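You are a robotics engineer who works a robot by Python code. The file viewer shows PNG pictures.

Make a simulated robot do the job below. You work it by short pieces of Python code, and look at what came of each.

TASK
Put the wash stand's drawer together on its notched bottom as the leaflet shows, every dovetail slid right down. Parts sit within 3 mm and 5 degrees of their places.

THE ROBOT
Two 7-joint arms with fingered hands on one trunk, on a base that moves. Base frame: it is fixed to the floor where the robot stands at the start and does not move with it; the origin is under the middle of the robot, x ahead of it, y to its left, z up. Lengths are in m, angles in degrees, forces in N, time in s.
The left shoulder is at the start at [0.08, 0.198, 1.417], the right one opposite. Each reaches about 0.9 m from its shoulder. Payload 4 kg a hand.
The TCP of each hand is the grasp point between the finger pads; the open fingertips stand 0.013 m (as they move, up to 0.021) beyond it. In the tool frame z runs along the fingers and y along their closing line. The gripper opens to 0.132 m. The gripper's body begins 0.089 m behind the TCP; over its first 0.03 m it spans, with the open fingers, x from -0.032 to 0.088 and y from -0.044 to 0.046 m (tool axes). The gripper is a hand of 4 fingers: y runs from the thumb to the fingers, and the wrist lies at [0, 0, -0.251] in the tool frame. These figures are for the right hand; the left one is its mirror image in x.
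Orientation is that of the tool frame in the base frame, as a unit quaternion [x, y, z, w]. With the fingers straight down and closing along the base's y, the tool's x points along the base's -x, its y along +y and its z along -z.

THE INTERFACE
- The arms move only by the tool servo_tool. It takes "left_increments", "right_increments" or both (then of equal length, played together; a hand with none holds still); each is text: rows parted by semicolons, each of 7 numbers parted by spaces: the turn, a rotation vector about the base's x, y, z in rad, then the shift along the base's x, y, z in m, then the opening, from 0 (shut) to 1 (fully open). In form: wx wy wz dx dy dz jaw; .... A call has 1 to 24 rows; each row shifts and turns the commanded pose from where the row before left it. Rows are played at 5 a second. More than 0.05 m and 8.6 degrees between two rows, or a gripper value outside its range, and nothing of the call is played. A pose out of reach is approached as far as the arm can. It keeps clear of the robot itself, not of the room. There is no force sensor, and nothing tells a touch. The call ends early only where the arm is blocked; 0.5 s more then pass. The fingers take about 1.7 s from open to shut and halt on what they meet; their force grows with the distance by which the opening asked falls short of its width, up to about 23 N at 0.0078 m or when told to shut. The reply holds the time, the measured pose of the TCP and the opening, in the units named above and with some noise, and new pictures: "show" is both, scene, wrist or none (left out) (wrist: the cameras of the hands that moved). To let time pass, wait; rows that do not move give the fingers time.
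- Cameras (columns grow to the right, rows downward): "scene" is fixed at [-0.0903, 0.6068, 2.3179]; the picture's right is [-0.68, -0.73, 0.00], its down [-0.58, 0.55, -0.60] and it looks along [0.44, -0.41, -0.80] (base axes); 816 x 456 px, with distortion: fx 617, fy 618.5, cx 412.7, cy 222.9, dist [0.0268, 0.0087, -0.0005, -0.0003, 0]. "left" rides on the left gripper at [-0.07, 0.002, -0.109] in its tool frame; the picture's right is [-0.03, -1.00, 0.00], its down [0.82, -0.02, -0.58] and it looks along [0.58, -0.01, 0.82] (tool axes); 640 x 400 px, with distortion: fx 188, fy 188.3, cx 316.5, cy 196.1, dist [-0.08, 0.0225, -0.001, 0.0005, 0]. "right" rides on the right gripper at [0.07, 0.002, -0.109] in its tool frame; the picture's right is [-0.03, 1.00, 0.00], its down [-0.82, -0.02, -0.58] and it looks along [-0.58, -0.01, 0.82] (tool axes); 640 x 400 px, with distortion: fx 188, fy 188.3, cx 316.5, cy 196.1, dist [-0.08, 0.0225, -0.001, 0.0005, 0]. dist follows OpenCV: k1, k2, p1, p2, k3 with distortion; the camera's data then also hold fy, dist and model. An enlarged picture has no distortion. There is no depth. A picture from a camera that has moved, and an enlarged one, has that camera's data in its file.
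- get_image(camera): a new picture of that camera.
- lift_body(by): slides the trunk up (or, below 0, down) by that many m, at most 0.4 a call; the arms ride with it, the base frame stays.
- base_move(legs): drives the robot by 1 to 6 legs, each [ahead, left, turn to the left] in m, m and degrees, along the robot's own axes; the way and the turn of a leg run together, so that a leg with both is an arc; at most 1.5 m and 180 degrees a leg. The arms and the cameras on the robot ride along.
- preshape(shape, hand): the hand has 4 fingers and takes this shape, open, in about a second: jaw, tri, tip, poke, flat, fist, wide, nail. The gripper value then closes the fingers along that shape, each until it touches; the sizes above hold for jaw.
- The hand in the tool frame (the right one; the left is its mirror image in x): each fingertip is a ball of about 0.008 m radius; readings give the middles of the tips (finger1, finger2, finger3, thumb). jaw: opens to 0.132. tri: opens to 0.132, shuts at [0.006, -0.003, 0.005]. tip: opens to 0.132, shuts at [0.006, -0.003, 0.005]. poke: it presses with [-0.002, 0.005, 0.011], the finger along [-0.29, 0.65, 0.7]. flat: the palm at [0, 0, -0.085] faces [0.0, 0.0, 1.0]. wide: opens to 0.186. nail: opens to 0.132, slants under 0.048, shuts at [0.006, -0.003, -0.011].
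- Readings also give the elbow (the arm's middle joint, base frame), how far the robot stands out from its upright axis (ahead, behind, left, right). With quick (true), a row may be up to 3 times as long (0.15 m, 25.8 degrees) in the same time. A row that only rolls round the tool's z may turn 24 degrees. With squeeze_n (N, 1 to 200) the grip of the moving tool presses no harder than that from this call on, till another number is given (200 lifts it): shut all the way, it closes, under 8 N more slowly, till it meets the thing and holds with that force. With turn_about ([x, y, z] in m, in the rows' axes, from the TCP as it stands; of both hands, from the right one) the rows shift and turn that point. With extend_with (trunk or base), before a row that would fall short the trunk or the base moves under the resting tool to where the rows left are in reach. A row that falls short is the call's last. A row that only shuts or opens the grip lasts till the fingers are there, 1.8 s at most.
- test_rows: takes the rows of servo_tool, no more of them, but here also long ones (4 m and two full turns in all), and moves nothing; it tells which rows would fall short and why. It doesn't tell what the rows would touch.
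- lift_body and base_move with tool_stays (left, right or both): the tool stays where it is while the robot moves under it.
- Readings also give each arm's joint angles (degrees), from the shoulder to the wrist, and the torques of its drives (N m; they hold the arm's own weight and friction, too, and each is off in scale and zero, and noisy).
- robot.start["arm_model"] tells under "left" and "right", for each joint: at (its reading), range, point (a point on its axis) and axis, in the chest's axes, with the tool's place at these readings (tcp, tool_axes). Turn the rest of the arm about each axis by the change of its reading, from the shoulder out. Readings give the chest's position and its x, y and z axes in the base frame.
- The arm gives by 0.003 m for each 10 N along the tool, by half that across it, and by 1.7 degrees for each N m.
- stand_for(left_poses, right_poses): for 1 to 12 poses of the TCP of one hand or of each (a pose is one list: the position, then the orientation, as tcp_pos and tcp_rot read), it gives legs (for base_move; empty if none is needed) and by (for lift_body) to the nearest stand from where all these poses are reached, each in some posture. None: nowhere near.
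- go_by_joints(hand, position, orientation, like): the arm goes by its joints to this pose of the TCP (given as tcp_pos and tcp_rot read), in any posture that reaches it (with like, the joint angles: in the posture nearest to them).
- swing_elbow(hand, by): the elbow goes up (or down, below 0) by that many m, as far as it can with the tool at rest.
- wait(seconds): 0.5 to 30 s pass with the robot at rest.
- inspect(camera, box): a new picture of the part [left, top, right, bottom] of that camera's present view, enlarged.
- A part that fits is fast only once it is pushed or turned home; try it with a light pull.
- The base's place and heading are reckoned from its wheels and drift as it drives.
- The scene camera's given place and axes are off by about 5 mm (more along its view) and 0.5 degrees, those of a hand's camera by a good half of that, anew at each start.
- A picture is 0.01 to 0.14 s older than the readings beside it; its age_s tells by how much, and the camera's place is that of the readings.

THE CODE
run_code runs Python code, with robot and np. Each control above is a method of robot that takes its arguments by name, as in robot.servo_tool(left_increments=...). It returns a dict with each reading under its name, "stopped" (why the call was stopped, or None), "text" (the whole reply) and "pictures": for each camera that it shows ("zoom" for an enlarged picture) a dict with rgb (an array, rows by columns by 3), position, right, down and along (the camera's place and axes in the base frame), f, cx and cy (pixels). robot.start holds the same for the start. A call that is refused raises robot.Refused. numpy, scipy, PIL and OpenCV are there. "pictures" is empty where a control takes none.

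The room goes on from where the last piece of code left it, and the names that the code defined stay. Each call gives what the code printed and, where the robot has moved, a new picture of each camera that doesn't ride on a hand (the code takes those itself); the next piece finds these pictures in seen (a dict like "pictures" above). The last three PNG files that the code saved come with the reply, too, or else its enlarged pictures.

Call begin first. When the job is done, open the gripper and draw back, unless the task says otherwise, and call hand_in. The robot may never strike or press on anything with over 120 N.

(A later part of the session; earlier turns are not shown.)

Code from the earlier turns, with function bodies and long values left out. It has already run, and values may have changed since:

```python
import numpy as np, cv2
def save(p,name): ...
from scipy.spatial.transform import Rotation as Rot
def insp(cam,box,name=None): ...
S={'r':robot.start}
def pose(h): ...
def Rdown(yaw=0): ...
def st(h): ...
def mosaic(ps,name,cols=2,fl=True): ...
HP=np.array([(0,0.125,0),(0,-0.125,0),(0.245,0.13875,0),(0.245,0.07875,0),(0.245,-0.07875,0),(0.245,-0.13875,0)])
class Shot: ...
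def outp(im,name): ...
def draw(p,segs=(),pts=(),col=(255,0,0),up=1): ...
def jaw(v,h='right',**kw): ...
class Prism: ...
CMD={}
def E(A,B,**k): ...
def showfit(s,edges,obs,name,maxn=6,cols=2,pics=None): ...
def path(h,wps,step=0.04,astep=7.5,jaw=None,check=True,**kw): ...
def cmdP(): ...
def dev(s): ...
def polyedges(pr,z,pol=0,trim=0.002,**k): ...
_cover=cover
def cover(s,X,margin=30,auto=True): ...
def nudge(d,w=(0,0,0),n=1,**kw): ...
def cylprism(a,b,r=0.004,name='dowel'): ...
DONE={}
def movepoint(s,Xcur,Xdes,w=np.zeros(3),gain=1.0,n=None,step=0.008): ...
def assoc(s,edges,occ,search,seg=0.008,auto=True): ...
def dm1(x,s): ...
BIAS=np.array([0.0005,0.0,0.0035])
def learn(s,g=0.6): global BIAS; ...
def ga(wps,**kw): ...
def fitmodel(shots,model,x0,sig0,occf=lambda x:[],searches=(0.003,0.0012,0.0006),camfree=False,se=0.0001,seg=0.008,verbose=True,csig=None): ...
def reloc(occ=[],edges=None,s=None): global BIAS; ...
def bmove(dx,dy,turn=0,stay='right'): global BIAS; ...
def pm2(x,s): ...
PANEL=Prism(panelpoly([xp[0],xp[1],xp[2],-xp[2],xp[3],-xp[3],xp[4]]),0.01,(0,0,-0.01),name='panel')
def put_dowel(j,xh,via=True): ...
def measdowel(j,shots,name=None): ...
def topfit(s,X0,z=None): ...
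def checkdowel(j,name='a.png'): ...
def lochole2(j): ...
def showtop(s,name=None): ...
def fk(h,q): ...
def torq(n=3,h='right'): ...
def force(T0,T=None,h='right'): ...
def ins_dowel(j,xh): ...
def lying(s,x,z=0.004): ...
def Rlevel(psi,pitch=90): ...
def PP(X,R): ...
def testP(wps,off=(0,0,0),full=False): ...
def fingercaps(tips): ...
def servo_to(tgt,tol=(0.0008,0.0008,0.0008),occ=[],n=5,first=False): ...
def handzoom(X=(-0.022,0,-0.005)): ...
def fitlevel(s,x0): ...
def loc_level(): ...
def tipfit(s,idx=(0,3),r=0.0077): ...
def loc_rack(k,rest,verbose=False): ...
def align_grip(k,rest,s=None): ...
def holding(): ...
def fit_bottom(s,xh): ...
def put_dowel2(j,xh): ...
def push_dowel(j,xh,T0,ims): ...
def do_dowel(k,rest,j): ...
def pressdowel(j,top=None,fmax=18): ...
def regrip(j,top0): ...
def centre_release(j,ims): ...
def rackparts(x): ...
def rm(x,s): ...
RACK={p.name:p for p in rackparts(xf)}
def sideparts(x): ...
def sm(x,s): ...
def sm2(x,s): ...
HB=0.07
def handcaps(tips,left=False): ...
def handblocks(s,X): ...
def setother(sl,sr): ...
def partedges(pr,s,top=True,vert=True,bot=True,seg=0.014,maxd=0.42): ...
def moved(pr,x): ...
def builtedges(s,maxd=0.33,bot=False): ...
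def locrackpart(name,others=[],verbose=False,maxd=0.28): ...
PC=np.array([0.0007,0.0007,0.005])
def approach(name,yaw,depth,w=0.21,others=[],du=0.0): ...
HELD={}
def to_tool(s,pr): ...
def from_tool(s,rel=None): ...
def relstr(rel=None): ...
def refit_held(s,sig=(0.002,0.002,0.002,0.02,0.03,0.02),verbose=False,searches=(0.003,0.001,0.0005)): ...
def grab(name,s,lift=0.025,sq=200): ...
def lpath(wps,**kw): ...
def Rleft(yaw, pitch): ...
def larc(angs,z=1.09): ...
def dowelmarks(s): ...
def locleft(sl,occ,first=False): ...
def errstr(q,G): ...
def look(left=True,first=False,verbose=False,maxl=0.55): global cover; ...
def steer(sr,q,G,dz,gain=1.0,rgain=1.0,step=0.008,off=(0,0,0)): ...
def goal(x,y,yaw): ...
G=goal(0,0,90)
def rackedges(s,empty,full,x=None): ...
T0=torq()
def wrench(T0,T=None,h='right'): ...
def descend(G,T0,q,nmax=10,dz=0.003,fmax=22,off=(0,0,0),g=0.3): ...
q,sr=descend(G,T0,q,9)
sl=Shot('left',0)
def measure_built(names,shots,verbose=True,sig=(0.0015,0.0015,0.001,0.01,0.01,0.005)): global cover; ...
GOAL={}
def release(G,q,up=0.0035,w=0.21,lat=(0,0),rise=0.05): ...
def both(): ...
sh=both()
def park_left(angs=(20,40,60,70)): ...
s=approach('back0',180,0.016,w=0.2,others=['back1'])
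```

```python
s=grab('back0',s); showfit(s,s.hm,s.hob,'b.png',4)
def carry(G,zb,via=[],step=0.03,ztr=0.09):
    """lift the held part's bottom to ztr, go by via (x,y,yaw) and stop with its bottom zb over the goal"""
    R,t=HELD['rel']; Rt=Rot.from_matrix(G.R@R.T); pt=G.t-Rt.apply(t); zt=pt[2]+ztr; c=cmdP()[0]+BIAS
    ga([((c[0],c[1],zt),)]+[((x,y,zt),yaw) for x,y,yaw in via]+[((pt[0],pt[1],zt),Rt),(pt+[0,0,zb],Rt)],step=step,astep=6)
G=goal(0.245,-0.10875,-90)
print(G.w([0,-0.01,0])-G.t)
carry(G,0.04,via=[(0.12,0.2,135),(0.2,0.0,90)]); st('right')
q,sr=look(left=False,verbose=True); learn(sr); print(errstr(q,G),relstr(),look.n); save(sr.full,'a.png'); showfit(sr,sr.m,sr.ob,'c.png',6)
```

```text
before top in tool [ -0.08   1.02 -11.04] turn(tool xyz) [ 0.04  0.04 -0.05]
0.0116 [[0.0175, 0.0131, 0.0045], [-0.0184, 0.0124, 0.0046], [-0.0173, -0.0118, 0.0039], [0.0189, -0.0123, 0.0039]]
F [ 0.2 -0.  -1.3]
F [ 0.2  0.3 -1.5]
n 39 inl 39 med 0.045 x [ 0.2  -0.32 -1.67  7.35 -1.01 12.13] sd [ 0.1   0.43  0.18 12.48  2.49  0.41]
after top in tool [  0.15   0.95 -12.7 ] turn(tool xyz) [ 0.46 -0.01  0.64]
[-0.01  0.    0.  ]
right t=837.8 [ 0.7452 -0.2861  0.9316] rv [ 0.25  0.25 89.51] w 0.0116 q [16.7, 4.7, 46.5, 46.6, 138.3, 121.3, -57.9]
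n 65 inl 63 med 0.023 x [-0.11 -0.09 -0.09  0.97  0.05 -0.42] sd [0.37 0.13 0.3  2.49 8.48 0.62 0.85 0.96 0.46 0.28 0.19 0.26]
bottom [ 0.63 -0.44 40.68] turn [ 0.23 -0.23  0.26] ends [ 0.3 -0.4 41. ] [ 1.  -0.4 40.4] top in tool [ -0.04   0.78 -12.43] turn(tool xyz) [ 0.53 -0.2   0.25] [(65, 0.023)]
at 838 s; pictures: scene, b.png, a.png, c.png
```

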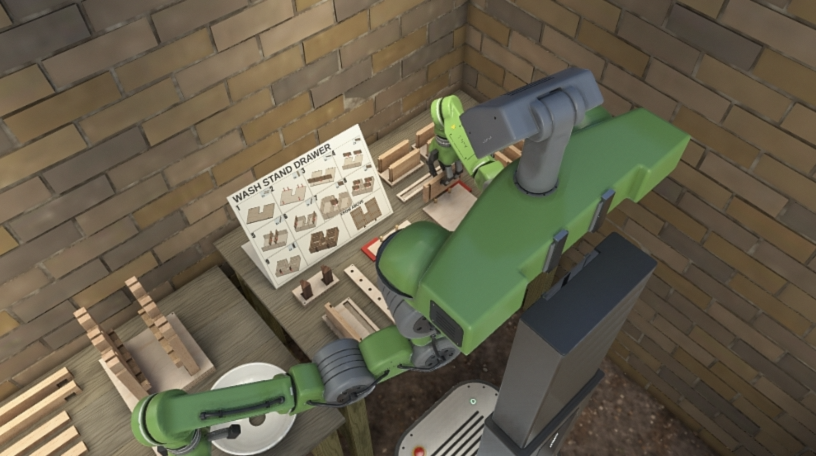

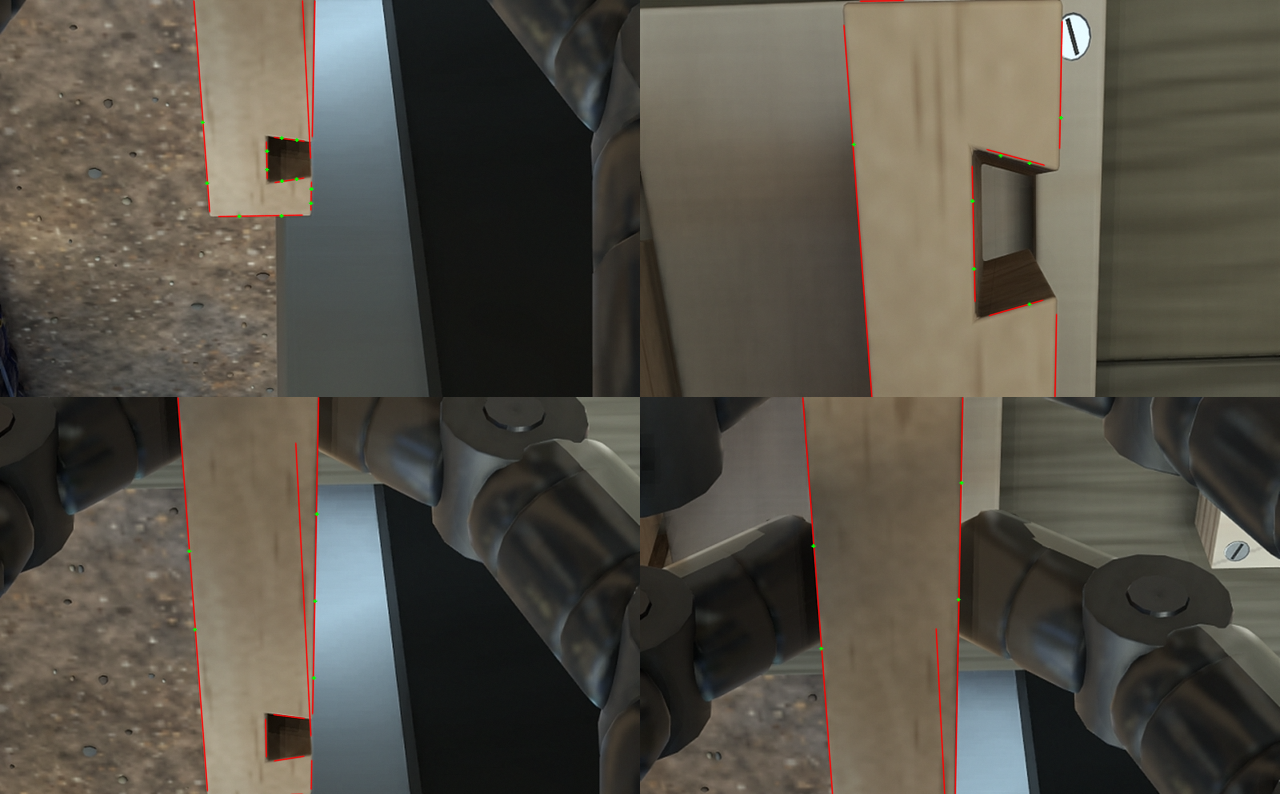

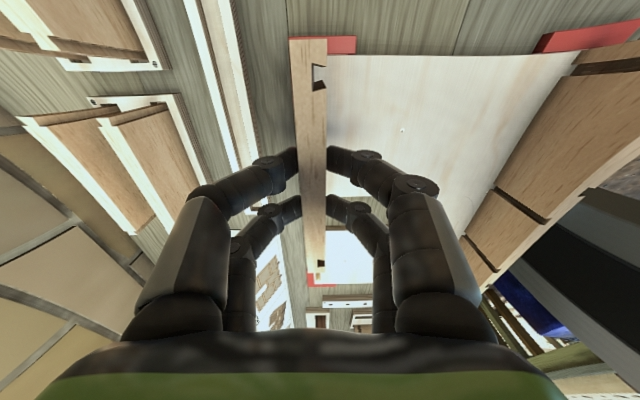

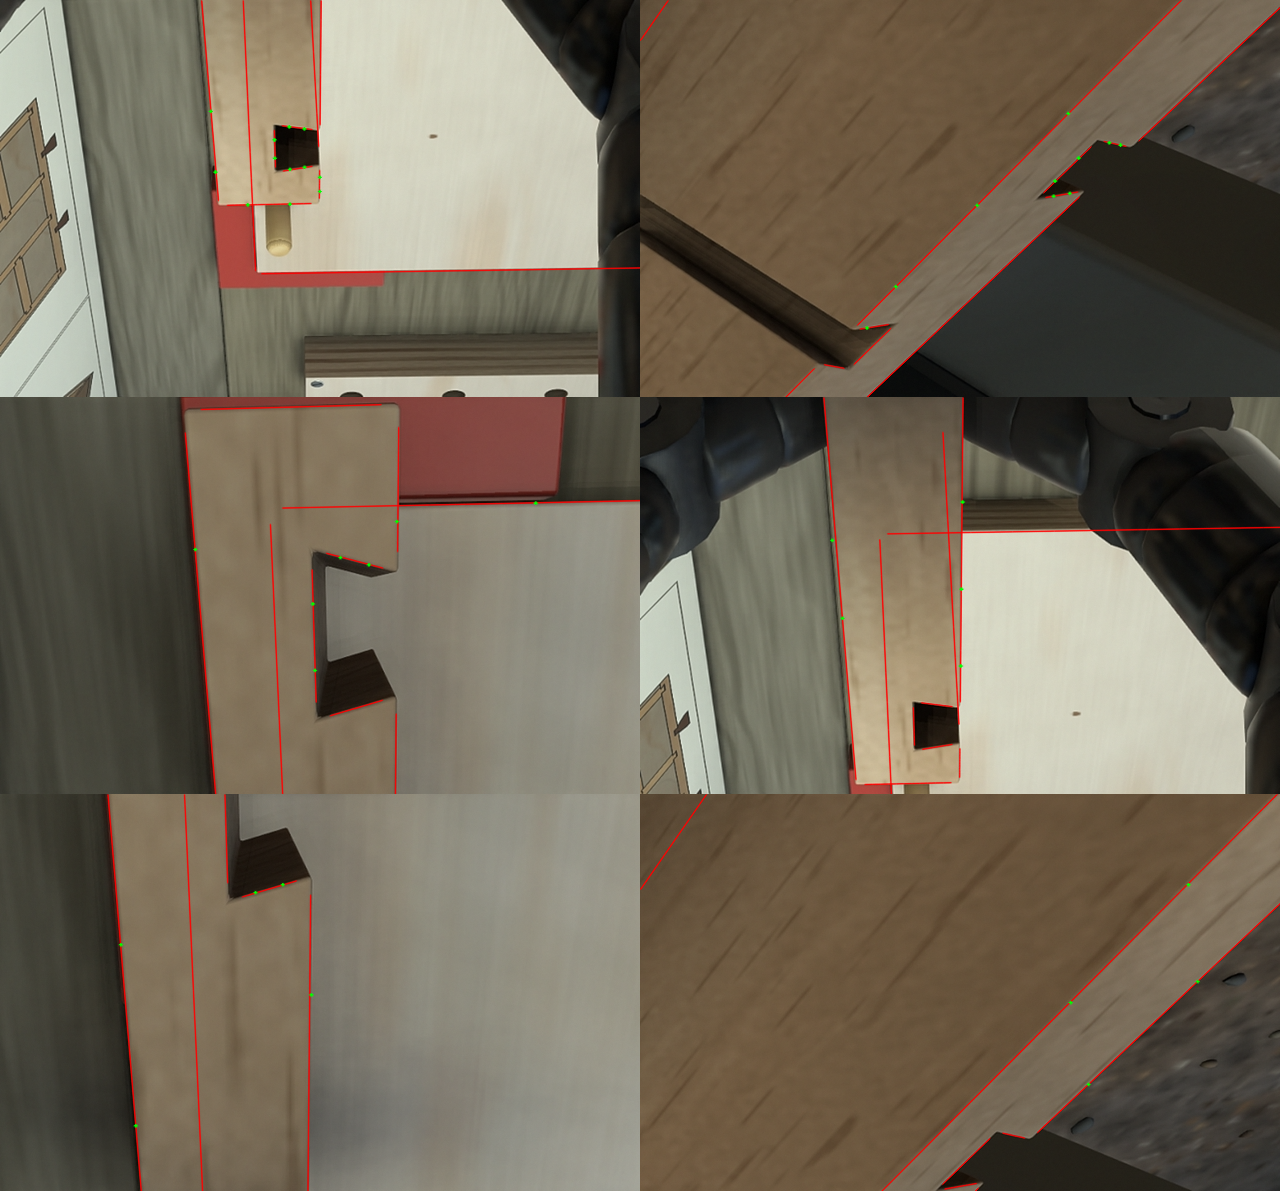

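```python
def partedges(pr,s,top=True,vert=True,bot=True,seg=0.014,maxd=0.42):
    o=polyedges(pr,pr.h,trim=0.0012,seg=seg,maxd=maxd) if top else []
    c=(s.t0-pr.t0)@pr.R0 if hasattr(pr,'t0') else (s.t0-pr.t)@pr.R
    a=pr.poly; b=np.roll(a,-1,0); e=b-a; L=np.linalg.norm(e,axis=1); nrm=np.c_[e[:,1],-e[:,0]]/L[:,None]
    dist=np.linalg.norm(np.c_[c[:2]-a,np.full(len(a),c[2])],axis=1); facing=((c[:2]-a)*nrm).sum(1)/dist
    for i in range(len(a)):
        d=e[i]/L[i]
        if bot and facing[i]>0.08 and L[i]>0.012:
            o.append(E(pr.w([*(a[i]+d*0.002),0]),pr.w([*(b[i]-d*0.002),0]),own=pr.name,seg=seg,maxd=maxd,kind='bot'))
        elif bot and s.cam=='right' and facing[i]>0.008 and L[i]<0.016 and np.linalg.norm(c[:2]-a[i])<0.035:
            o.append(E(pr.w([*(a[i]+d*L[i]*0.15),0]),pr.w([*(b[i]-d*L[i]*0.15),0]),own=pr.name,seg=0.0018,kind='bot',pol=1,tw=pr.R@np.r_[nrm[i],0],minG=0.04))
        convex=e[i-1][0]*e[i][1]-e[i-1][1]*e[i][0]>0
        if vert and convex and max(facing[i],facing[i-1])>0.08:
            o.append(E(pr.w([*a[i],0.004]),pr.w([*a[i],pr.h-0.003]),own=pr.name,seg=0.011,maxd=maxd,kind='vert',minG=0.02,smax=0.002))
    return o
def align(G,zb,off=(0,0,0),tol=0.0006,left=False,n=6,q=None,sr=None,wtol=0.004):
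    for i in range(n):
        if q is None or i>0: q,sr=look(left=left)
        print(errstr(q,G),look.n,'sd',(look.sd*1000).round(1))
        e=q.t-G.t-np.array(off); w=Rot.from_matrix(q.R@G.R.T).as_rotvec()
        if np.linalg.norm(e[:2])<tol and abs(w[2])<wtol and abs(e[2]-zb)<0.0012: break
        steer(sr,q,G,zb,gain=0.85 if np.linalg.norm(e[:2])>0.002 else 0.55,rgain=0.8,off=off)
    return q,sr
q,sr=look(left=False,verbose=True); print(relstr())
p=cover(sr,q.w([0.064,0,0.035]),margin=80); outp(draw(p,[(e['A'],e['B']) for e in sr.m],[o[4] for o in sr.ob if o[3] is p],up=2),'a.png')
off=(0,-0.0002,0); q,sr=align(G,0.022,off,q=q,sr=sr)
```

```text
n 71 inl 68 med 0.021 x [-0.1  -0.08 -0.06  0.6   0.12 -0.31] sd [0.25 0.1  0.27 1.2  2.68 0.62 0.85 0.96 0.46 0.28 0.19 0.26]
top in tool [ -0.03   0.77 -12.27] turn(tool xyz) [ 0.1  -0.33  0.25]
bottom [ 0.03 -0.28 40.68] turn [0.37 0.18 0.26] ends [-0.3 -0.3 41.2] [ 0.4 -0.3 40.2] [(71, 0.021)] sd [0.2 0.1 0.3 1.2 2.7 0.6]
bottom [ 1.62 -1.52 21.23] turn [0.   0.16 0.26] ends [ 1.3 -1.5 21.2] [ 2.  -1.5 21.2] [(82, 0.031)] sd [0.2 0.1 0.2 1.2 1.  0.6]
bottom [-0.12  0.4  22.21] turn [-0.    0.21 -0.24] ends [ 0.2  0.4 22.2] [-0.5  0.4 22.2] [(81, 0.032)] sd [0.2 0.1 0.2 1.2 1.1 0.6]
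bottom [ 0.02 -0.02 22.58] turn [ 0.28 -0.38  0.25] ends [-0.3 -0.  23. ] [ 0.4 -0.  22.2] [(77, 0.024)] sd [0.2 0.1 0.2 1.1 2.6 0.6]
bottom [-0.1   0.59 21.66] turn [-0.08  0.05 -0.25] ends [ 0.2  0.6 21.6] [-0.4  0.6 21.8] [(77, 0.023)] sd [0.2 0.1 0.2 1.1 2.6 0.6]
bottom [ 0.26  0.46 21.68] turn [-0.14  0.14  0.25] ends [-0.1  0.5 21.5] [ 0.6  0.5 21.9] [(76, 0.022)] sd [0.2 0.1 0.2 1.1 2.6 0.6]
at 845 s; pictures: scene, a.png
```

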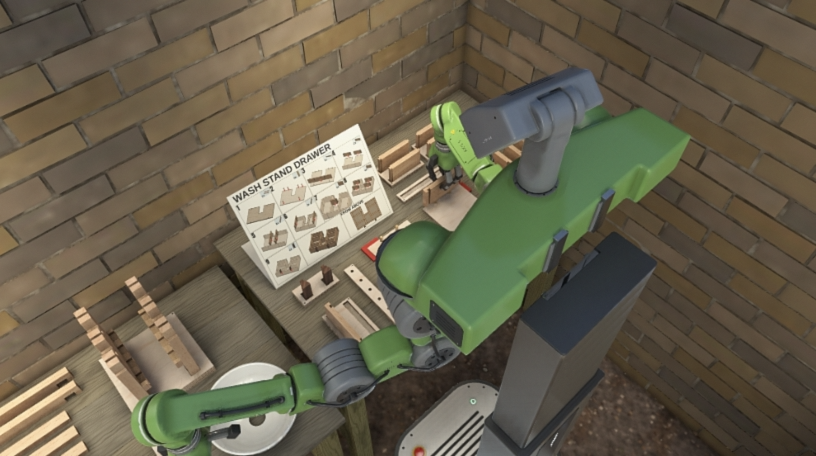

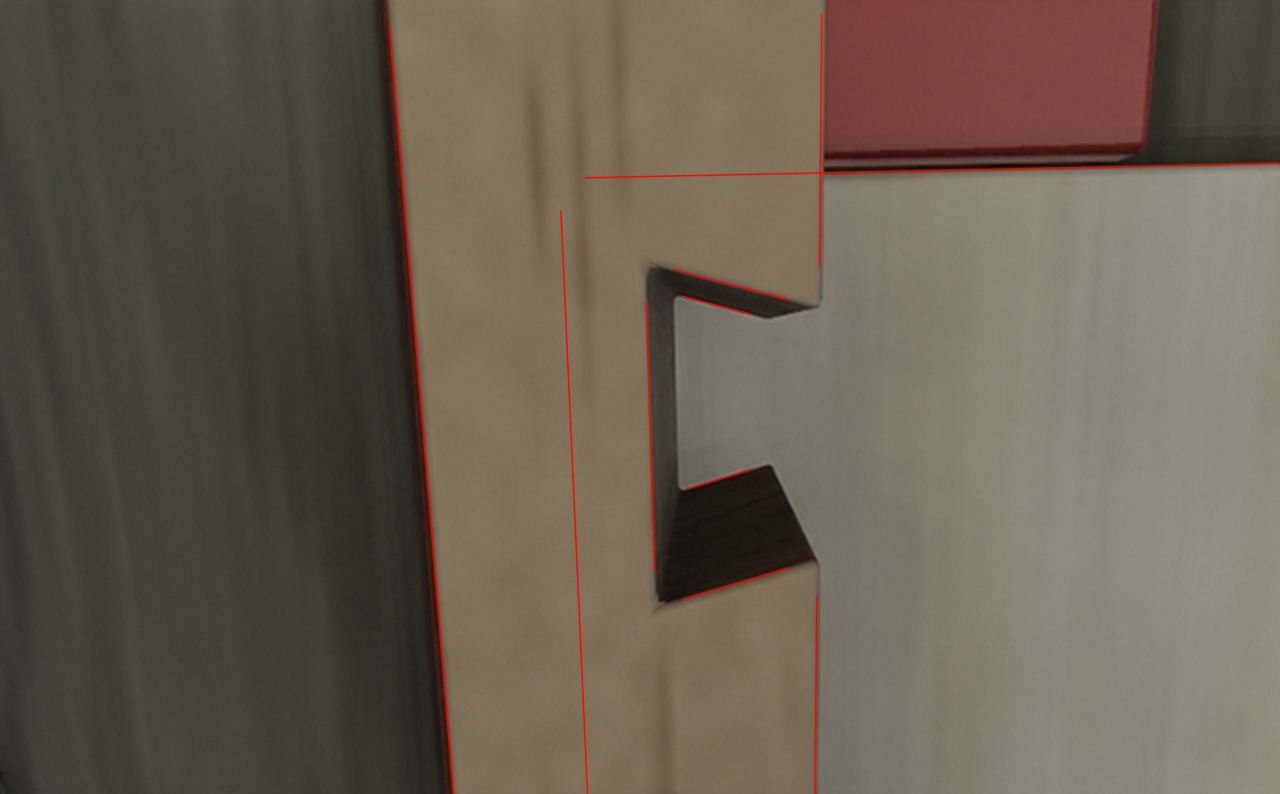

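```python
T0=torq(); q,sr=look(left=False); print(errstr(q,G))
q,sr=descend(G,T0,q,12,fmax=14,off=off)
save(sr.full,'a.png'); insp('scene',[410,160,490,215],'b.png')
```

```text
bottom [-0.47  0.41 21.64] turn [ 0.28 -0.11 -0.65] ends [ 0.4  0.4 22. ] [-1.3  0.4 21.3]
bottom [-0.12  0.07 19.44] turn [ 0.17 -0.08 -0.15] ends [ 0.1  0.1 19.7] [-0.3  0.1 19.2] W [ 0.   0.1  0.1 -0.   0.  -0. ] slip 12.2
bottom [ 0.29 -0.08 17.29] turn [ 0.21  0.   -0.09] ends [ 0.4 -0.1 17.6] [ 0.2 -0.1 17. ] W [-0.6  0.1  0.   0.  -0.1  0. ] slip 12.2
bottom [ 0.2   0.16 13.58] turn [0.2  0.09 0.12] ends [ 0.   0.2 13.8] [ 0.4  0.2 13.3] W [-0.4  0.  -0.1 -0.   0.   0. ] slip 12.2
bottom [-0.43  0.33  9.88] turn [-0.01  0.13  0.1 ] ends [-0.6  0.3  9.9] [-0.3  0.3  9.9] W [ 0.1 -0.7  0.4 -0.   0.1 -0. ] slip 12.2
bottom [-0.03  0.28  6.73] turn [ 0.22 -0.43  0.17] ends [-0.3  0.3  7. ] [0.2 0.3 6.4] W [-0.2  0.3  0.3 -0.1 -0.2  0. ] slip 12.2
bottom [ 1.16 -0.55  4.44] turn [-0.31 -1.91  0.22] ends [ 0.9 -0.6  4. ] [ 1.4 -0.5  4.9] W [ 0.4  0.6  0.5 -0.1 -0.2  0. ] slip 12.6
bottom [ 1.09 -0.57  1.9 ] turn [ 0.18 -2.48 -0.04] ends [ 1.1 -0.6  2.1] [ 1.  -0.6  1.7] W [ 2.   1.2  1.2 -0.  -0.1  0.1] slip 12.5
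bottom [ 1.1  -0.6   0.45] turn [-0.2  -1.81 -0.05] ends [ 1.2 -0.6  0.2] [ 1.  -0.6  0.7] W [ 1.7  0.   3.8 -0.1 -0.3  0.1] slip 12.6
bottom [ 1.02 -0.55  0.37] turn [-0.2  -1.28 -0.05] ends [ 1.1 -0.6  0.1] [ 0.9 -0.6  0.6] W [ 2.5 -1.5 10.1 -0.1 -0.1  0.1] slip 12.9
bottom [ 0.36 -0.41  0.42] turn [-0.14 -0.82 -0.05] ends [ 0.4 -0.4  0.2] [ 0.3 -0.4  0.6] W [-1.6 -1.3 15.4 -0.1 -0.7  0.1] slip 13.0
at 867 s; pictures: scene, a.png, b.png
```

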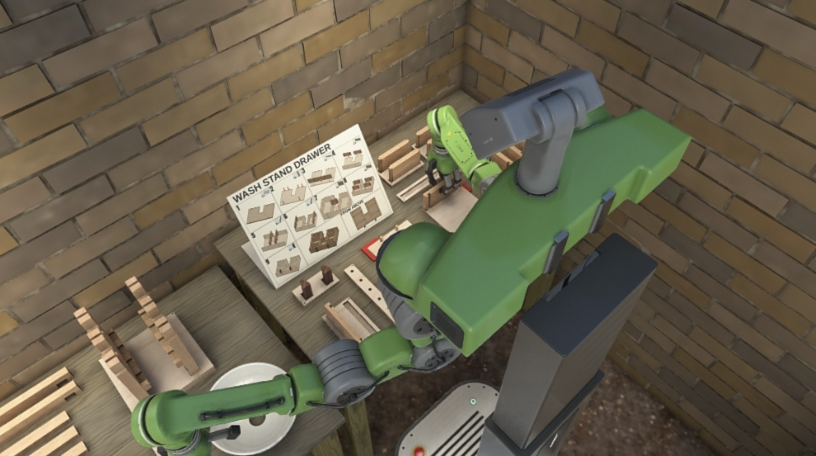

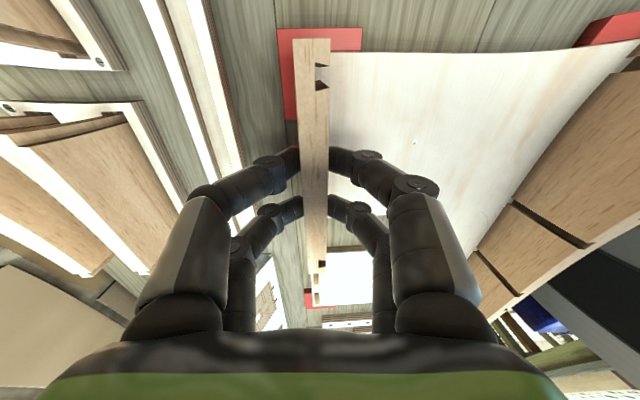

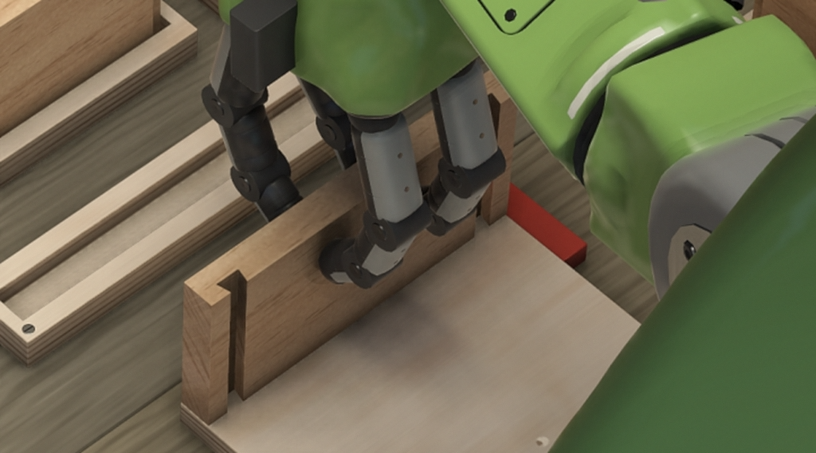

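```python
q=Prism(G.poly,HB,G.t,G.R,G.name); release(G,q,w=0.24)
sa=Shot(); 
for u in (-0.07,0,0.07): cover(sa,G.w([u,0,HB]),margin=60)
measure_built(['back0'],[sa]); sa.live=False
jaw(0.6); ga([((0.17,-0.10,0.135),90),((0.17,-0.10,0.135),0)]); sb=Shot(); measure_built(['back0'],[sa,sb]); learn(sb); showfit(sb,sb.m,sb.ob,'a.png',4)
```

```text
back0 bottom [-0.32 -0.31  0.22] turn [ 0.04 -0.06 -0.07] ends [-0.2 -0.3  0.3] [-0.4 -0.3  0.2] sd [0.32 0.13 0.24] [0.19 0.51 0.03]
[(91, 0.035)]
back0 bottom [-0.21 -0.32  0.3 ] turn [ 0.   -0.21 -0.08] ends [-0.1 -0.3  0.3] [-0.3 -0.3  0.3] sd [0.07 0.05 0.1 ] [0.05 0.11 0.03]
[(91, 0.037), (68, 0.025)]
at 876 s; pictures: scene, a.png
```

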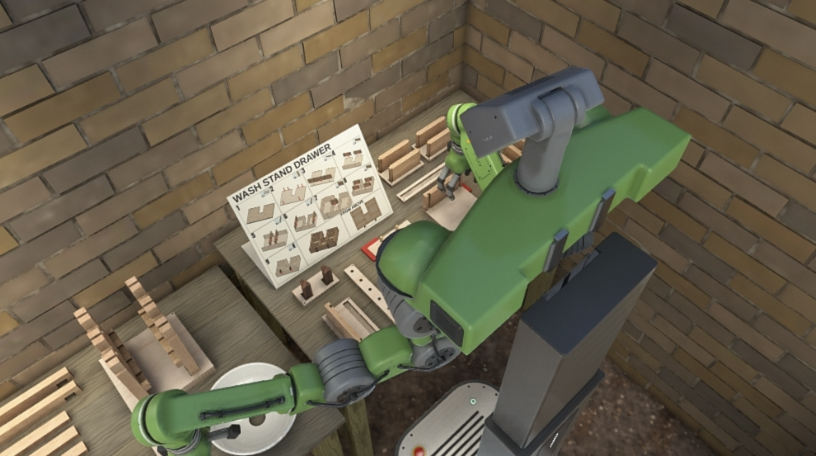

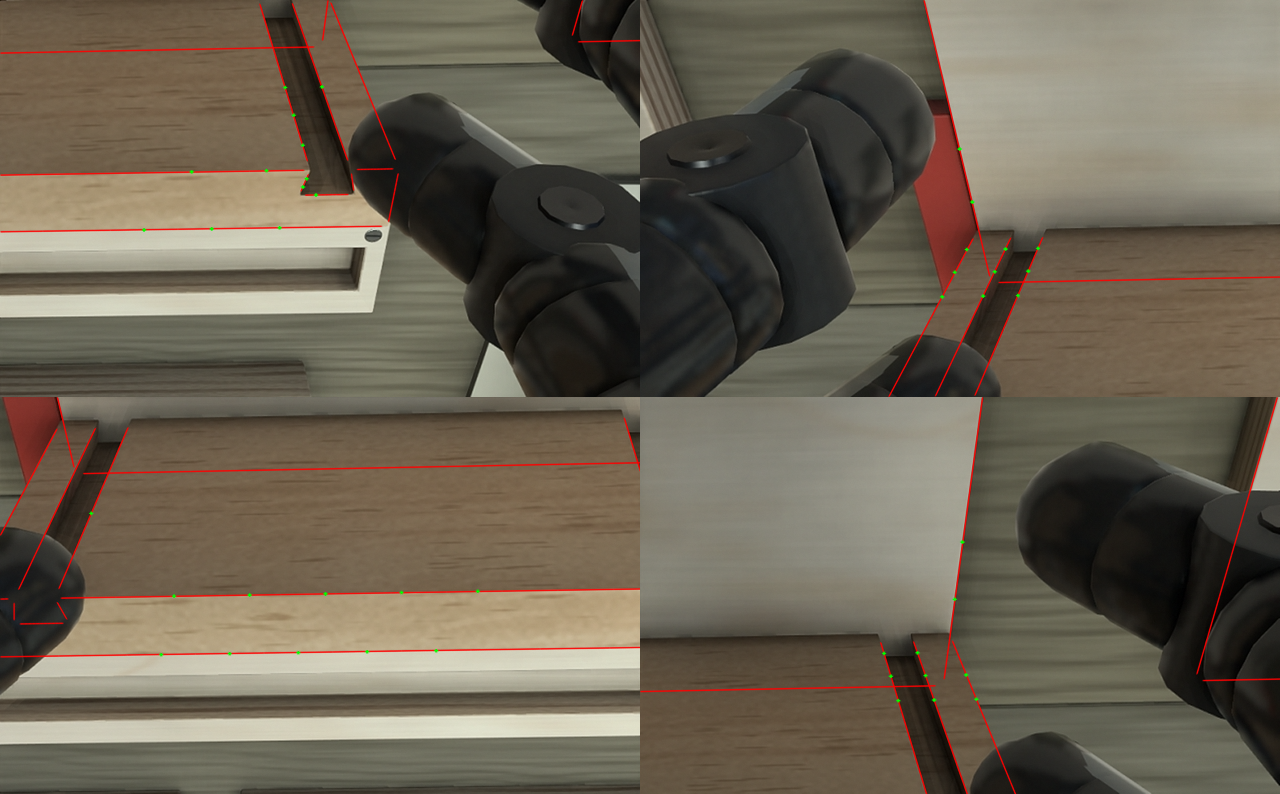

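```python
ga([((0.15,0.1,0.15),90),((0.08,0.3,0.15),180)])
s=approach('back1',180,0.018,w=0.24)
s=grab('back1',s)
G=goal(0.245,0.10875,-90)
carry(G,0.04,via=[(0.12,0.25,135),(0.2,0.12,90)]); st('right')
q,sr=look(left=False); learn(sr); print(relstr())
def steer(sr,q,G,dz,gain=1.0,rgain=1.0,step=0.008,off=(0,0,0)):
    w=Rot.from_matrix(G.R@q.R.T).as_rotvec(); a=np.abs(w); w=w*np.where(a<np.radians(0.5),0.35,0.75)*min(1,rgain/0.8)
    des=G.t+[0,0,dz]+np.array(off); d=des-q.t; d[:2]*=gain
    movepoint(sr,q.t,q.t+d,w,step=step)
off=(-0.0004,-0.0005,0); q,sr=align(G,0.022,off,q=q,sr=sr,wtol=0.008); save(sr.full,'a.png')
```

```text
hover (array([ 0.37894755, -1.25158624,  0.71591664]), array([0.28226111, 0.45775469, 0.06521335])) 39 [0.14 0.14 0.15]
  grip err (tool) [ 0.11 -0.02  0.33] [0.02 0.07 0.09] 39
before top in tool [  0.58   0.72 -13.33] turn(tool xyz) [-0.02  0.07  0.09]
0.0115 [[0.0184, 0.0128, 0.0047], [-0.0181, 0.0128, 0.005], [-0.0179, -0.0111, 0.0041], [0.0195, -0.0113, 0.0039]]
F [ 0.1  0.2 -1.3]
F [ 0.5  0.7 -2. ]
n 43 inl 43 med 0.024 x [-0.2   0.69 -0.99 22.46 -7.82  0.41] sd [0.03 0.11 0.07 3.1  0.96 0.42]
after top in tool [  0.65   2.2  -14.32] turn(tool xyz) [ 1.27 -0.38  0.11]
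right t=900.0 [ 0.7486 -0.0667  0.9275] rv [ 0.63  1.14 89.02] w 0.0116 q [-10.2, 6.5, 38.8, 55.3, 134.7, 127.3, -34.3]
top in tool [  0.68   2.1  -14.29] turn(tool xyz) [ 1.   -0.37  0.02]
bottom [-0.64  0.13 40.6 ] turn [0.14 0.01 0.11] ends [-0.8  0.1 40.8] [-0.5  0.1 40.4] [(60, 0.026)] sd [0.2 0.1 0.3 1.2 2.7 0.8]
bottom [-1.12 -0.69 21.07] turn [0.15 0.23 0.13] ends [-1.3 -0.7 21.3] [-0.9 -0.7 20.9] [(66, 0.026)] sd [0.1 0.1 0.3 1.2 2.7 0.7]
bottom [-0.72 -0.68 22.41] turn [ 0.01  0.27 -0.14] ends [-0.5 -0.7 22.4] [-0.9 -0.7 22.4] [(66, 0.025)] sd [0.1 0.1 0.3 1.2 2.7 0.7]
at 903 s; pictures: scene, a.png
```

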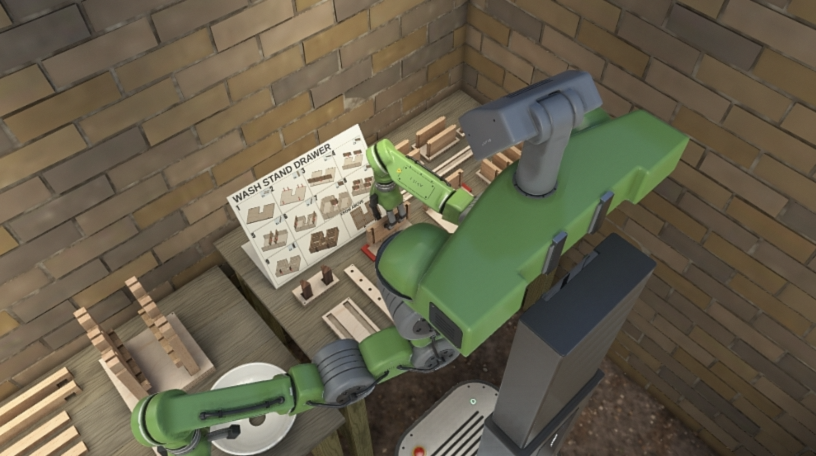

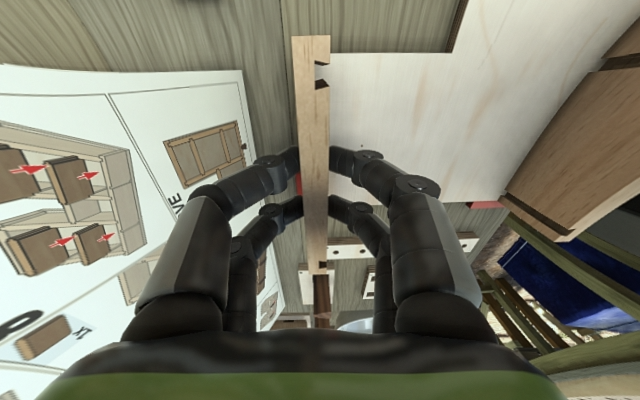

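```python
def descend(G,T0,q,nmax=10,dz=0.003,fmax=14,off=(0,0,0),g=0.3,left=False,zfree=0.0):
    for i in range(nmax):
        e=q.w([0,0,HB*0.8])-G.w([0,0,HB*0.8])-np.array(off); w=np.degrees(Rot.from_matrix(G.R@q.R.T).as_rotvec())
        ax=G.R[:,0]; w=(w-ax*(w@ax))*0.3
        nudge((-e[0]*g,-e[1]*g,-dz),w if np.linalg.norm(w)>0.1 else (0,0,0),n=max(1,int(dz/0.003))); W=wrench(T0); q,sr=look(left=left)
        print('top',((q.w([0,0,HB])-G.w([0,0,HB]))*1000).round(2),'turn',np.degrees(Rot.from_matrix(q.R@G.R.T).as_rotvec()).round(2),'W',W.round(1),'slip',round(-(HELD['rel'][1]+HELD['rel'][0]@[0,0,HB])[2]*1000,1))
        if W[2]>fmax or q.t[2]<0.0006 and W[2]>9: break
    return q,sr
T0=torq(); q,sr=descend(G,T0,q,3,off=off); q,sr=descend(G,T0,q,9,off=(0.0002,-0.0002,0),dz=0.004)
insp('scene',[345,195,425,260],'b.png')
```

```text
top [-0.11 -1.24 18.04] turn [ 0.08  0.28 -0.14] W [-1.  -0.1  0.5  0.1 -0.3  0. ] slip 14.3
top [ 0.49 -0.72 16.01] turn [ 0.04  0.32 -0.13] W [-0.1  0.4  0.2  0.1  0.1  0. ] slip 14.3
top [ 0.72 -0.43 12.8 ] turn [-0.19  0.46 -0.07] W [0.1 0.4 0.2 0.  0.2 0. ] slip 14.3
top [ 0.9  -0.29 10.38] turn [-0.25  0.56 -0.05] W [-0.4  0.3  0.3  0.   0.1  0. ] slip 14.4
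top [-0.43 -0.36  5.08] turn [-0.12 -0.03  0.  ] W [ 0.5  1.1  0.2 -0.  -0.   0. ] slip 14.4
top [-0.1  -0.22  1.72] turn [-0.17  0.12 -0.01] W [ 0.2  0.4  0.7  0.1 -0.   0. ] slip 14.4
top [ 0.55 -0.29  0.3 ] turn [-0.    0.52  0.17] W [-2.1 -1.1  5.3  0.1 -0.2  0. ] slip 14.6
top [ 1.06 -0.34  0.66] turn [-0.19  1.68  0.14] W [-3.6 -0.4 11.7  0.1 -0.2  0. ] slip 15.0
top [ 0.93 -0.28  0.16] turn [-0.04  1.13  0.15] W [-3.4 -0.9 18.7  0.1 -0.   0. ] slip 15.2
at 923 s; pictures: scene, b.png
```

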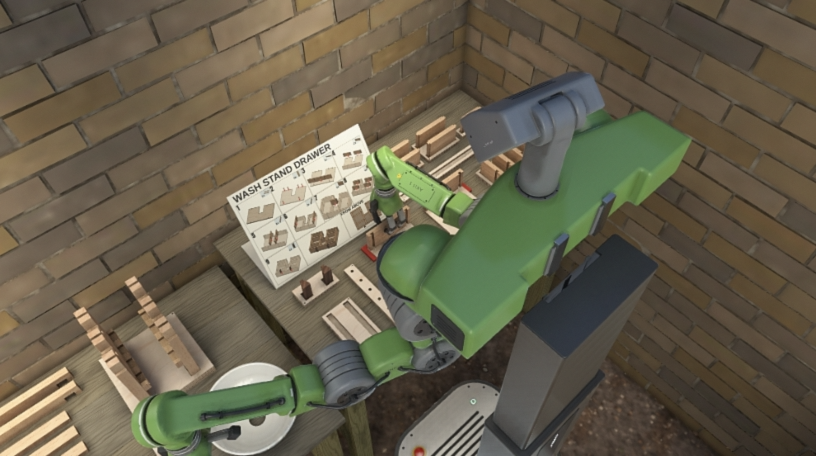

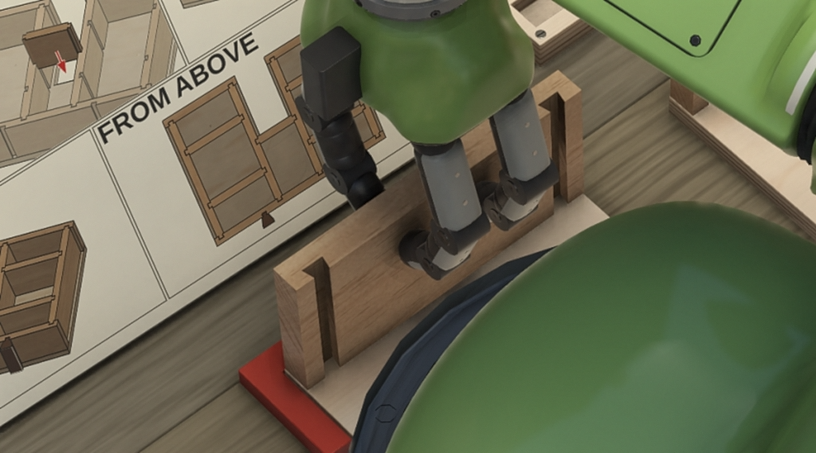

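```python
q=Prism(G.poly,HB,G.t,G.R,G.name); release(G,q,w=0.24,up=0.007,lat=(-0.0005,0)); jaw(1.0)
def survey(poses,names,rounds=1):
    shots=[]
    for pos,yaw in poses:
        ga([(pos,yaw)]); s=Shot()
        assoc(s,polyedges(PANEL,0.01,seg=0.014,maxd=0.33)+sum([partedges(p,s,bot=False,maxd=0.35) for k,p in DONE.items() if not k.startswith('dowel')],[]),list(DONE.values()),0.001)
        s.live=False; shots.append(s)
    measure_built(names,shots); learn(shots[-1]); return shots
sh=survey([((0.17,0.10,0.16),90),((0.13,-0.02,0.17),90),((0.13,0.0,0.17),0)],['front','back0','back1'])
def spans():
    for nm,y,b in (('outer R',-0.1725,'back0'),('inner R',-0.045,'back0'),('inner L',0.045,'back1'),('outer L',0.1725,'back1')):
        o=[]
        for z in (HB,0):
            f=DONE['front'].w([y,0,z]); k=DONE[b].w([-(y-GOAL[b].t[1]),0,z]); o.append(((k-f)[0]*1000-245).round(2)); 
            if z: pf,pk=(f-[0,y,z])*1000,(k-[0.245,y,z])*1000
        print(nm,'span-245 top/bottom',o,'front groove',pf.round(2),'back groove',pk.round(2))
spans(); showfit(sh[1],sh[1].m,sh[1].ob,'a.png',4)
```

```text
front bottom [0.27 0.02 0.3 ] turn [-0.03  0.05  0.07] ends [0.5 0.  0.4] [0.  0.  0.2] sd [0.07 0.09 0.18] [0.05 0.08 0.03]
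back0 bottom [-0.07 -0.27  0.07] turn [ 0.03 -0.26 -0.08] ends [ 0.  -0.3  0.1] [-0.2 -0.3  0. ] sd [0.12 0.04 0.18] [0.06 0.12 0.06]
back1 bottom [-0.07 -0.28  0.14] turn [ 0.04 -0.07  0.12] ends [-0.2 -0.3  0.2] [ 0.1 -0.3  0.1] sd [0.07 0.05 0.1 ] [0.04 0.06 0.03]
[(142, 0.021), (172, 0.022), (119, 0.033)]
outer R span-245 top/bottom [np.float64(-1.03), np.float64(-0.65)] front groove [0.55 0.05 0.38] back groove [-0.48 -0.32  0.03]
inner R span-245 top/bottom [np.float64(-0.68), np.float64(-0.3)] front groove [0.39 0.05 0.32] back groove [-0.29 -0.32  0.1 ]
inner L span-245 top/bottom [np.float64(-0.3), np.float64(-0.15)] front groove [0.27 0.05 0.27] back groove [-0.03 -0.33  0.09]
outer L span-245 top/bottom [np.float64(-0.4), np.float64(-0.25)] front groove [0.11 0.05 0.21] back groove [-0.29 -0.33  0.18]
at 935 s; pictures: scene, a.png
```

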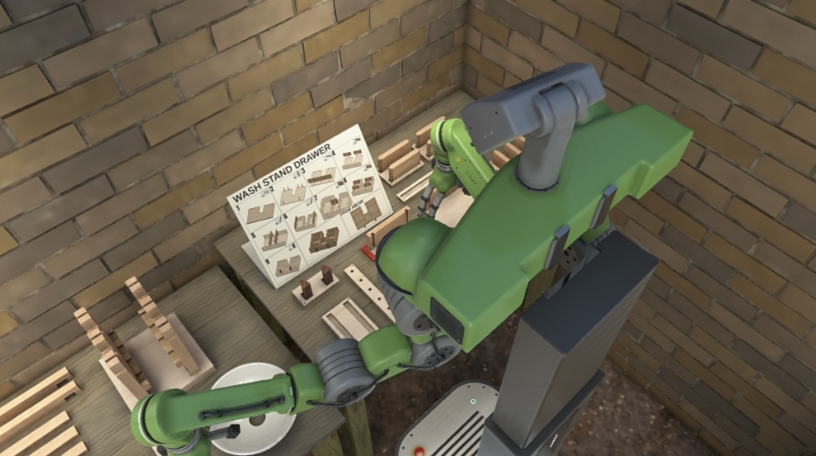

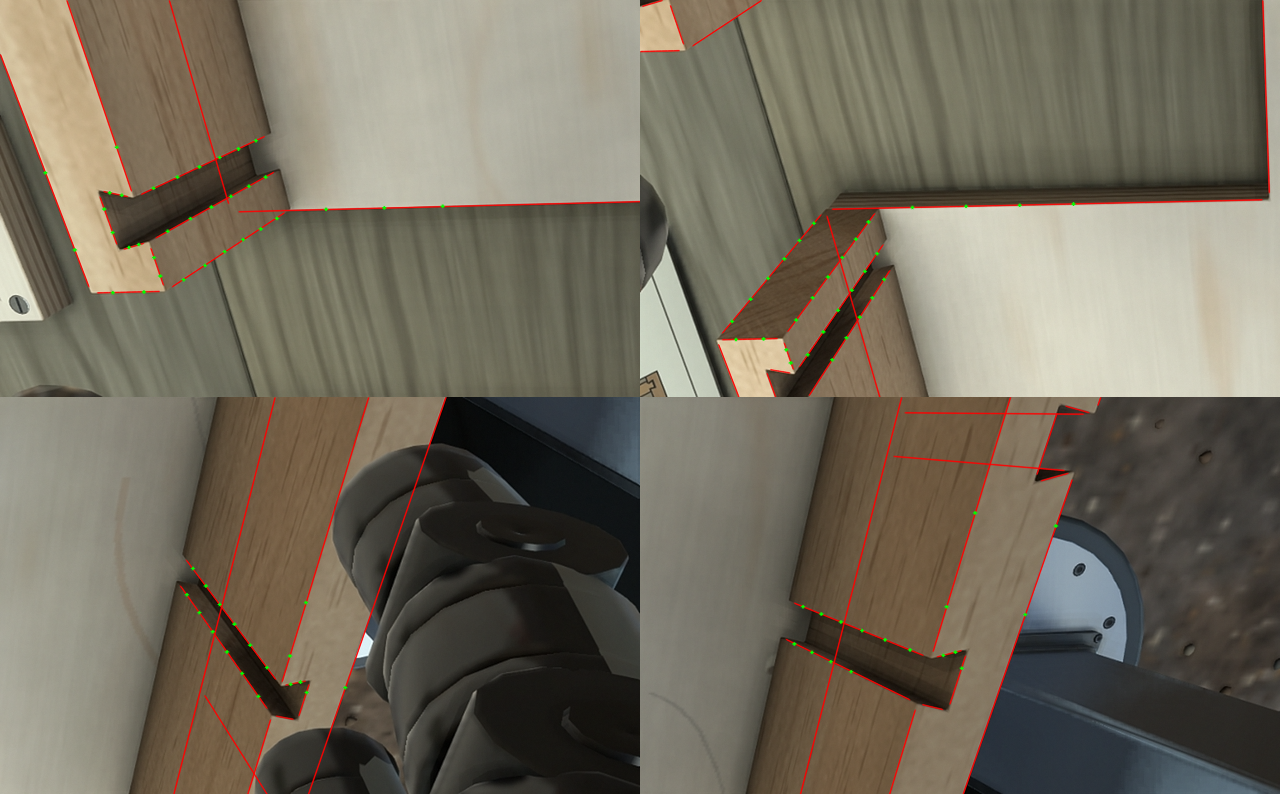

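```python
bmove(-0.06,-0.15); s=reloc(edges=builtedges(Shot()))
CMD['left']=pose('left'); path('left',larc((55,40,25))); lpath([((0.12,0.33,0.21),Rleft(120,0)),((0.12,0.31,0.17),Rleft(90,22))]); st('left')
def approach(name,yaw,depth,w=0.21,others=[],du=0.0,dy=0.0,zs=0.125):
    p=RACK[name]; R=Rdown(yaw); pyaw=np.degrees(np.arctan2(p.R[1,0],p.R[0,0])); R=Rdown(yaw+((pyaw-yaw+45)%90-45))
    tgt=p.w([du,0,p.h-depth])-R.apply(PC+[0,dy,0]); c=cmdP()[0]; jaw(w,squeeze_n=200)
    ga([((c[0],c[1],max(c[2],zs)),cmdP()[1]),((tgt[0],tgt[1],zs),R),((tgt[0],tgt[1],0.092),R)])
    s=locrackpart(name,others); learn(s,0.8); print('hover',dev(s),len(s.ob),(s.sd*1000).round(2),'w',S['r']['right_width']); assert len(s.ob)>20
    dw=(R*s.tool()[1].inv()).as_rotvec(); nudge((0,0,0),np.degrees(dw)*0.8)
    ga([((tgt[0],tgt[1],0.081),)],step=0.012); T0=torq(2)
    for i in range(4):
        s=locrackpart(name,others); e=s.tool()[0]-tgt; et=R.inv().apply(e); print('  above (tool)',(et*1000).round(2))
        if abs(et[1])<0.0008: break
        nudge(-e*[0.65,0.65,0])
    nudge((-e[0]*0.4,-e[1]*0.4,-e[2]),n=3)
    for i in range(5):
        s=locrackpart(name,others); e=s.tool()[0]-tgt+R.apply([0,-dy,0]); et=R.inv().apply(e); print('  grip err (tool)',(et*1000).round(2),np.degrees((s.tool()[1]*R.inv()).as_rotvec()).round(2),len(s.ob),'F',force(T0).round(1))
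        if abs(et[1])<0.0007 and abs(et[0])<0.0015 and abs(et[2])<0.0012: break
        nudge(-e*0.65)
    return s
s=approach('side2',0,0.013,w=0.165,others=['side1','side3'],dy=0.0004,zs=0.14); save(s.full,'a.png'); st('right'); print(S['r']['right_fingertips'])
```

```text
base [0.1462, -0.1083, -0.2] None [0.1493, -0.1051, 1.432]
n 58 inl 58 med 0.037 x [0.] sd [1000.      0.75    0.9     0.72    0.23    0.29    0.14]
reloc: shift [-1.2 -0.5  0. ] yaw -0.12 PB [ 0.5018 -0.1711  0.8325] -1.01
left t=946.5 [0.6287 0.1353 1.0018] rv [-16.97  17.73  87.64] w 0.1859 q [19.3, -16.4, 77.4, 39.6, 149.9, 137.0, -66.7]
hover (array([4.48963527, 0.84531826, 1.164653  ]), array([-0.29817593, -0.05676676, -0.19674108])) 97 [0.06 0.1  0.05] w 0.0221
  above (tool) [  1.44  -0.07 -25.6 ]
  grip err (tool) [ 1.32 -0.8   0.57] [0.07 0.4  0.31] 86 F [-0.2  0.2  0.3]
  grip err (tool) [ 0.86 -0.16  0.19] [0.05 0.41 0.31] 85 F [-0.1  0.1  0.3]
right t=960.2 [ 0.6098 -0.5505  0.8877] rv [ 0.11  0.46 -0.8 ] w 0.0221 q [32.4, 6.8, 29.2, 61.2, 138.8, 120.3, 17.0]
[[0.0186, 0.0187, 0.005], [-0.017, 0.0182, 0.0052], [-0.0171, -0.0194, 0.005], [0.0178, -0.0186, 0.005]]
at 960 s; pictures: scene, a.png
```

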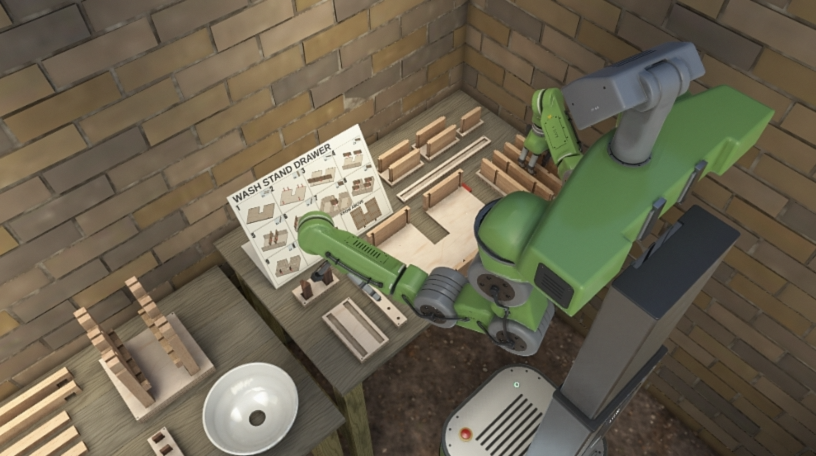

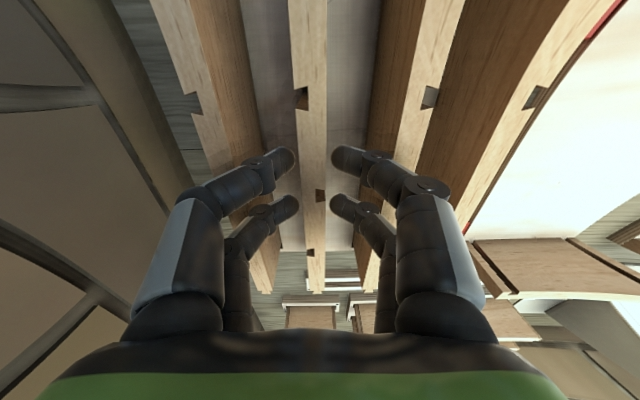

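```python
s=grab('side2',s)
G=goal(0.1225,-0.045,0)
carry(G,0.088,ztr=0.095); st('right')
q,sr=look(first=True,verbose=True); learn(sr); print(errstr(q,G),relstr(),look.n)
sl=look.shots[1]; save(sl.full,'c.png')
mosaic([sl.zoom(q.w([u,0,0.01]),w=70) for u in (-0.115,0.115)],'a.png'); showfit(sl,sl.m,sl.ob,'b.png',4)
```

```text
before top in tool [-0.1   0.87 -8.19] turn(tool xyz) [ 0.05 -0.41  0.31]
0.0113 [[0.018, 0.0131, 0.0051], [-0.0179, 0.013, 0.0053], [-0.0176, -0.0122, 0.0047], [0.0183, -0.0116, 0.0037]]
F [ 0.  -0.  -1.6]
F [ 0.2 -0.1 -1.9]
n 58 inl 58 med 0.02 x [-0.13  0.09 -1.    7.33 -4.35  6.25] sd [0.06 0.05 0.08 1.46 0.75 0.28]
after top in tool [-0.09  1.22 -9.18] turn(tool xyz) [ 0.47 -0.66  0.66]
right t=972.0 [ 0.6186 -0.2202  0.9805] rv [ 0.46  0.69 -0.34] w 0.0113 q [-12.0, -7.4, 43.7, 77.4, 117.6, 151.4, 39.3]
n 246 inl 228 med 0.043 x [0.] sd [1000.      0.15    0.17    0.09    0.06    0.03    0.06]
left cal [-0.38 -0.01 -0.22] [3.4 1.5 4.6]
n 383 inl 347 med 0.045 x [-0.15 -0.49 -0.07 -3.56 -0.01 -0.83] sd [0.03 0.12 0.05 2.05 0.39 0.72 0.63 0.49 0.7  0.09 0.22 0.09 0.15 0.17 0.09 0.06 0.03 0.06]
bottom [-2.08 -1.69 88.76] turn [-0.41 -0.21  0.07] ends [-2.1 -1.8 88.3] [-2.1 -1.5 89.2] top in tool [-0.15  1.29 -9.24] turn(tool xyz) [ 0.87 -0.71  0.7 ] [(70, 0.033), (313, 0.048)]
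at 973 s; pictures: scene, c.png, a.png, b.png
```

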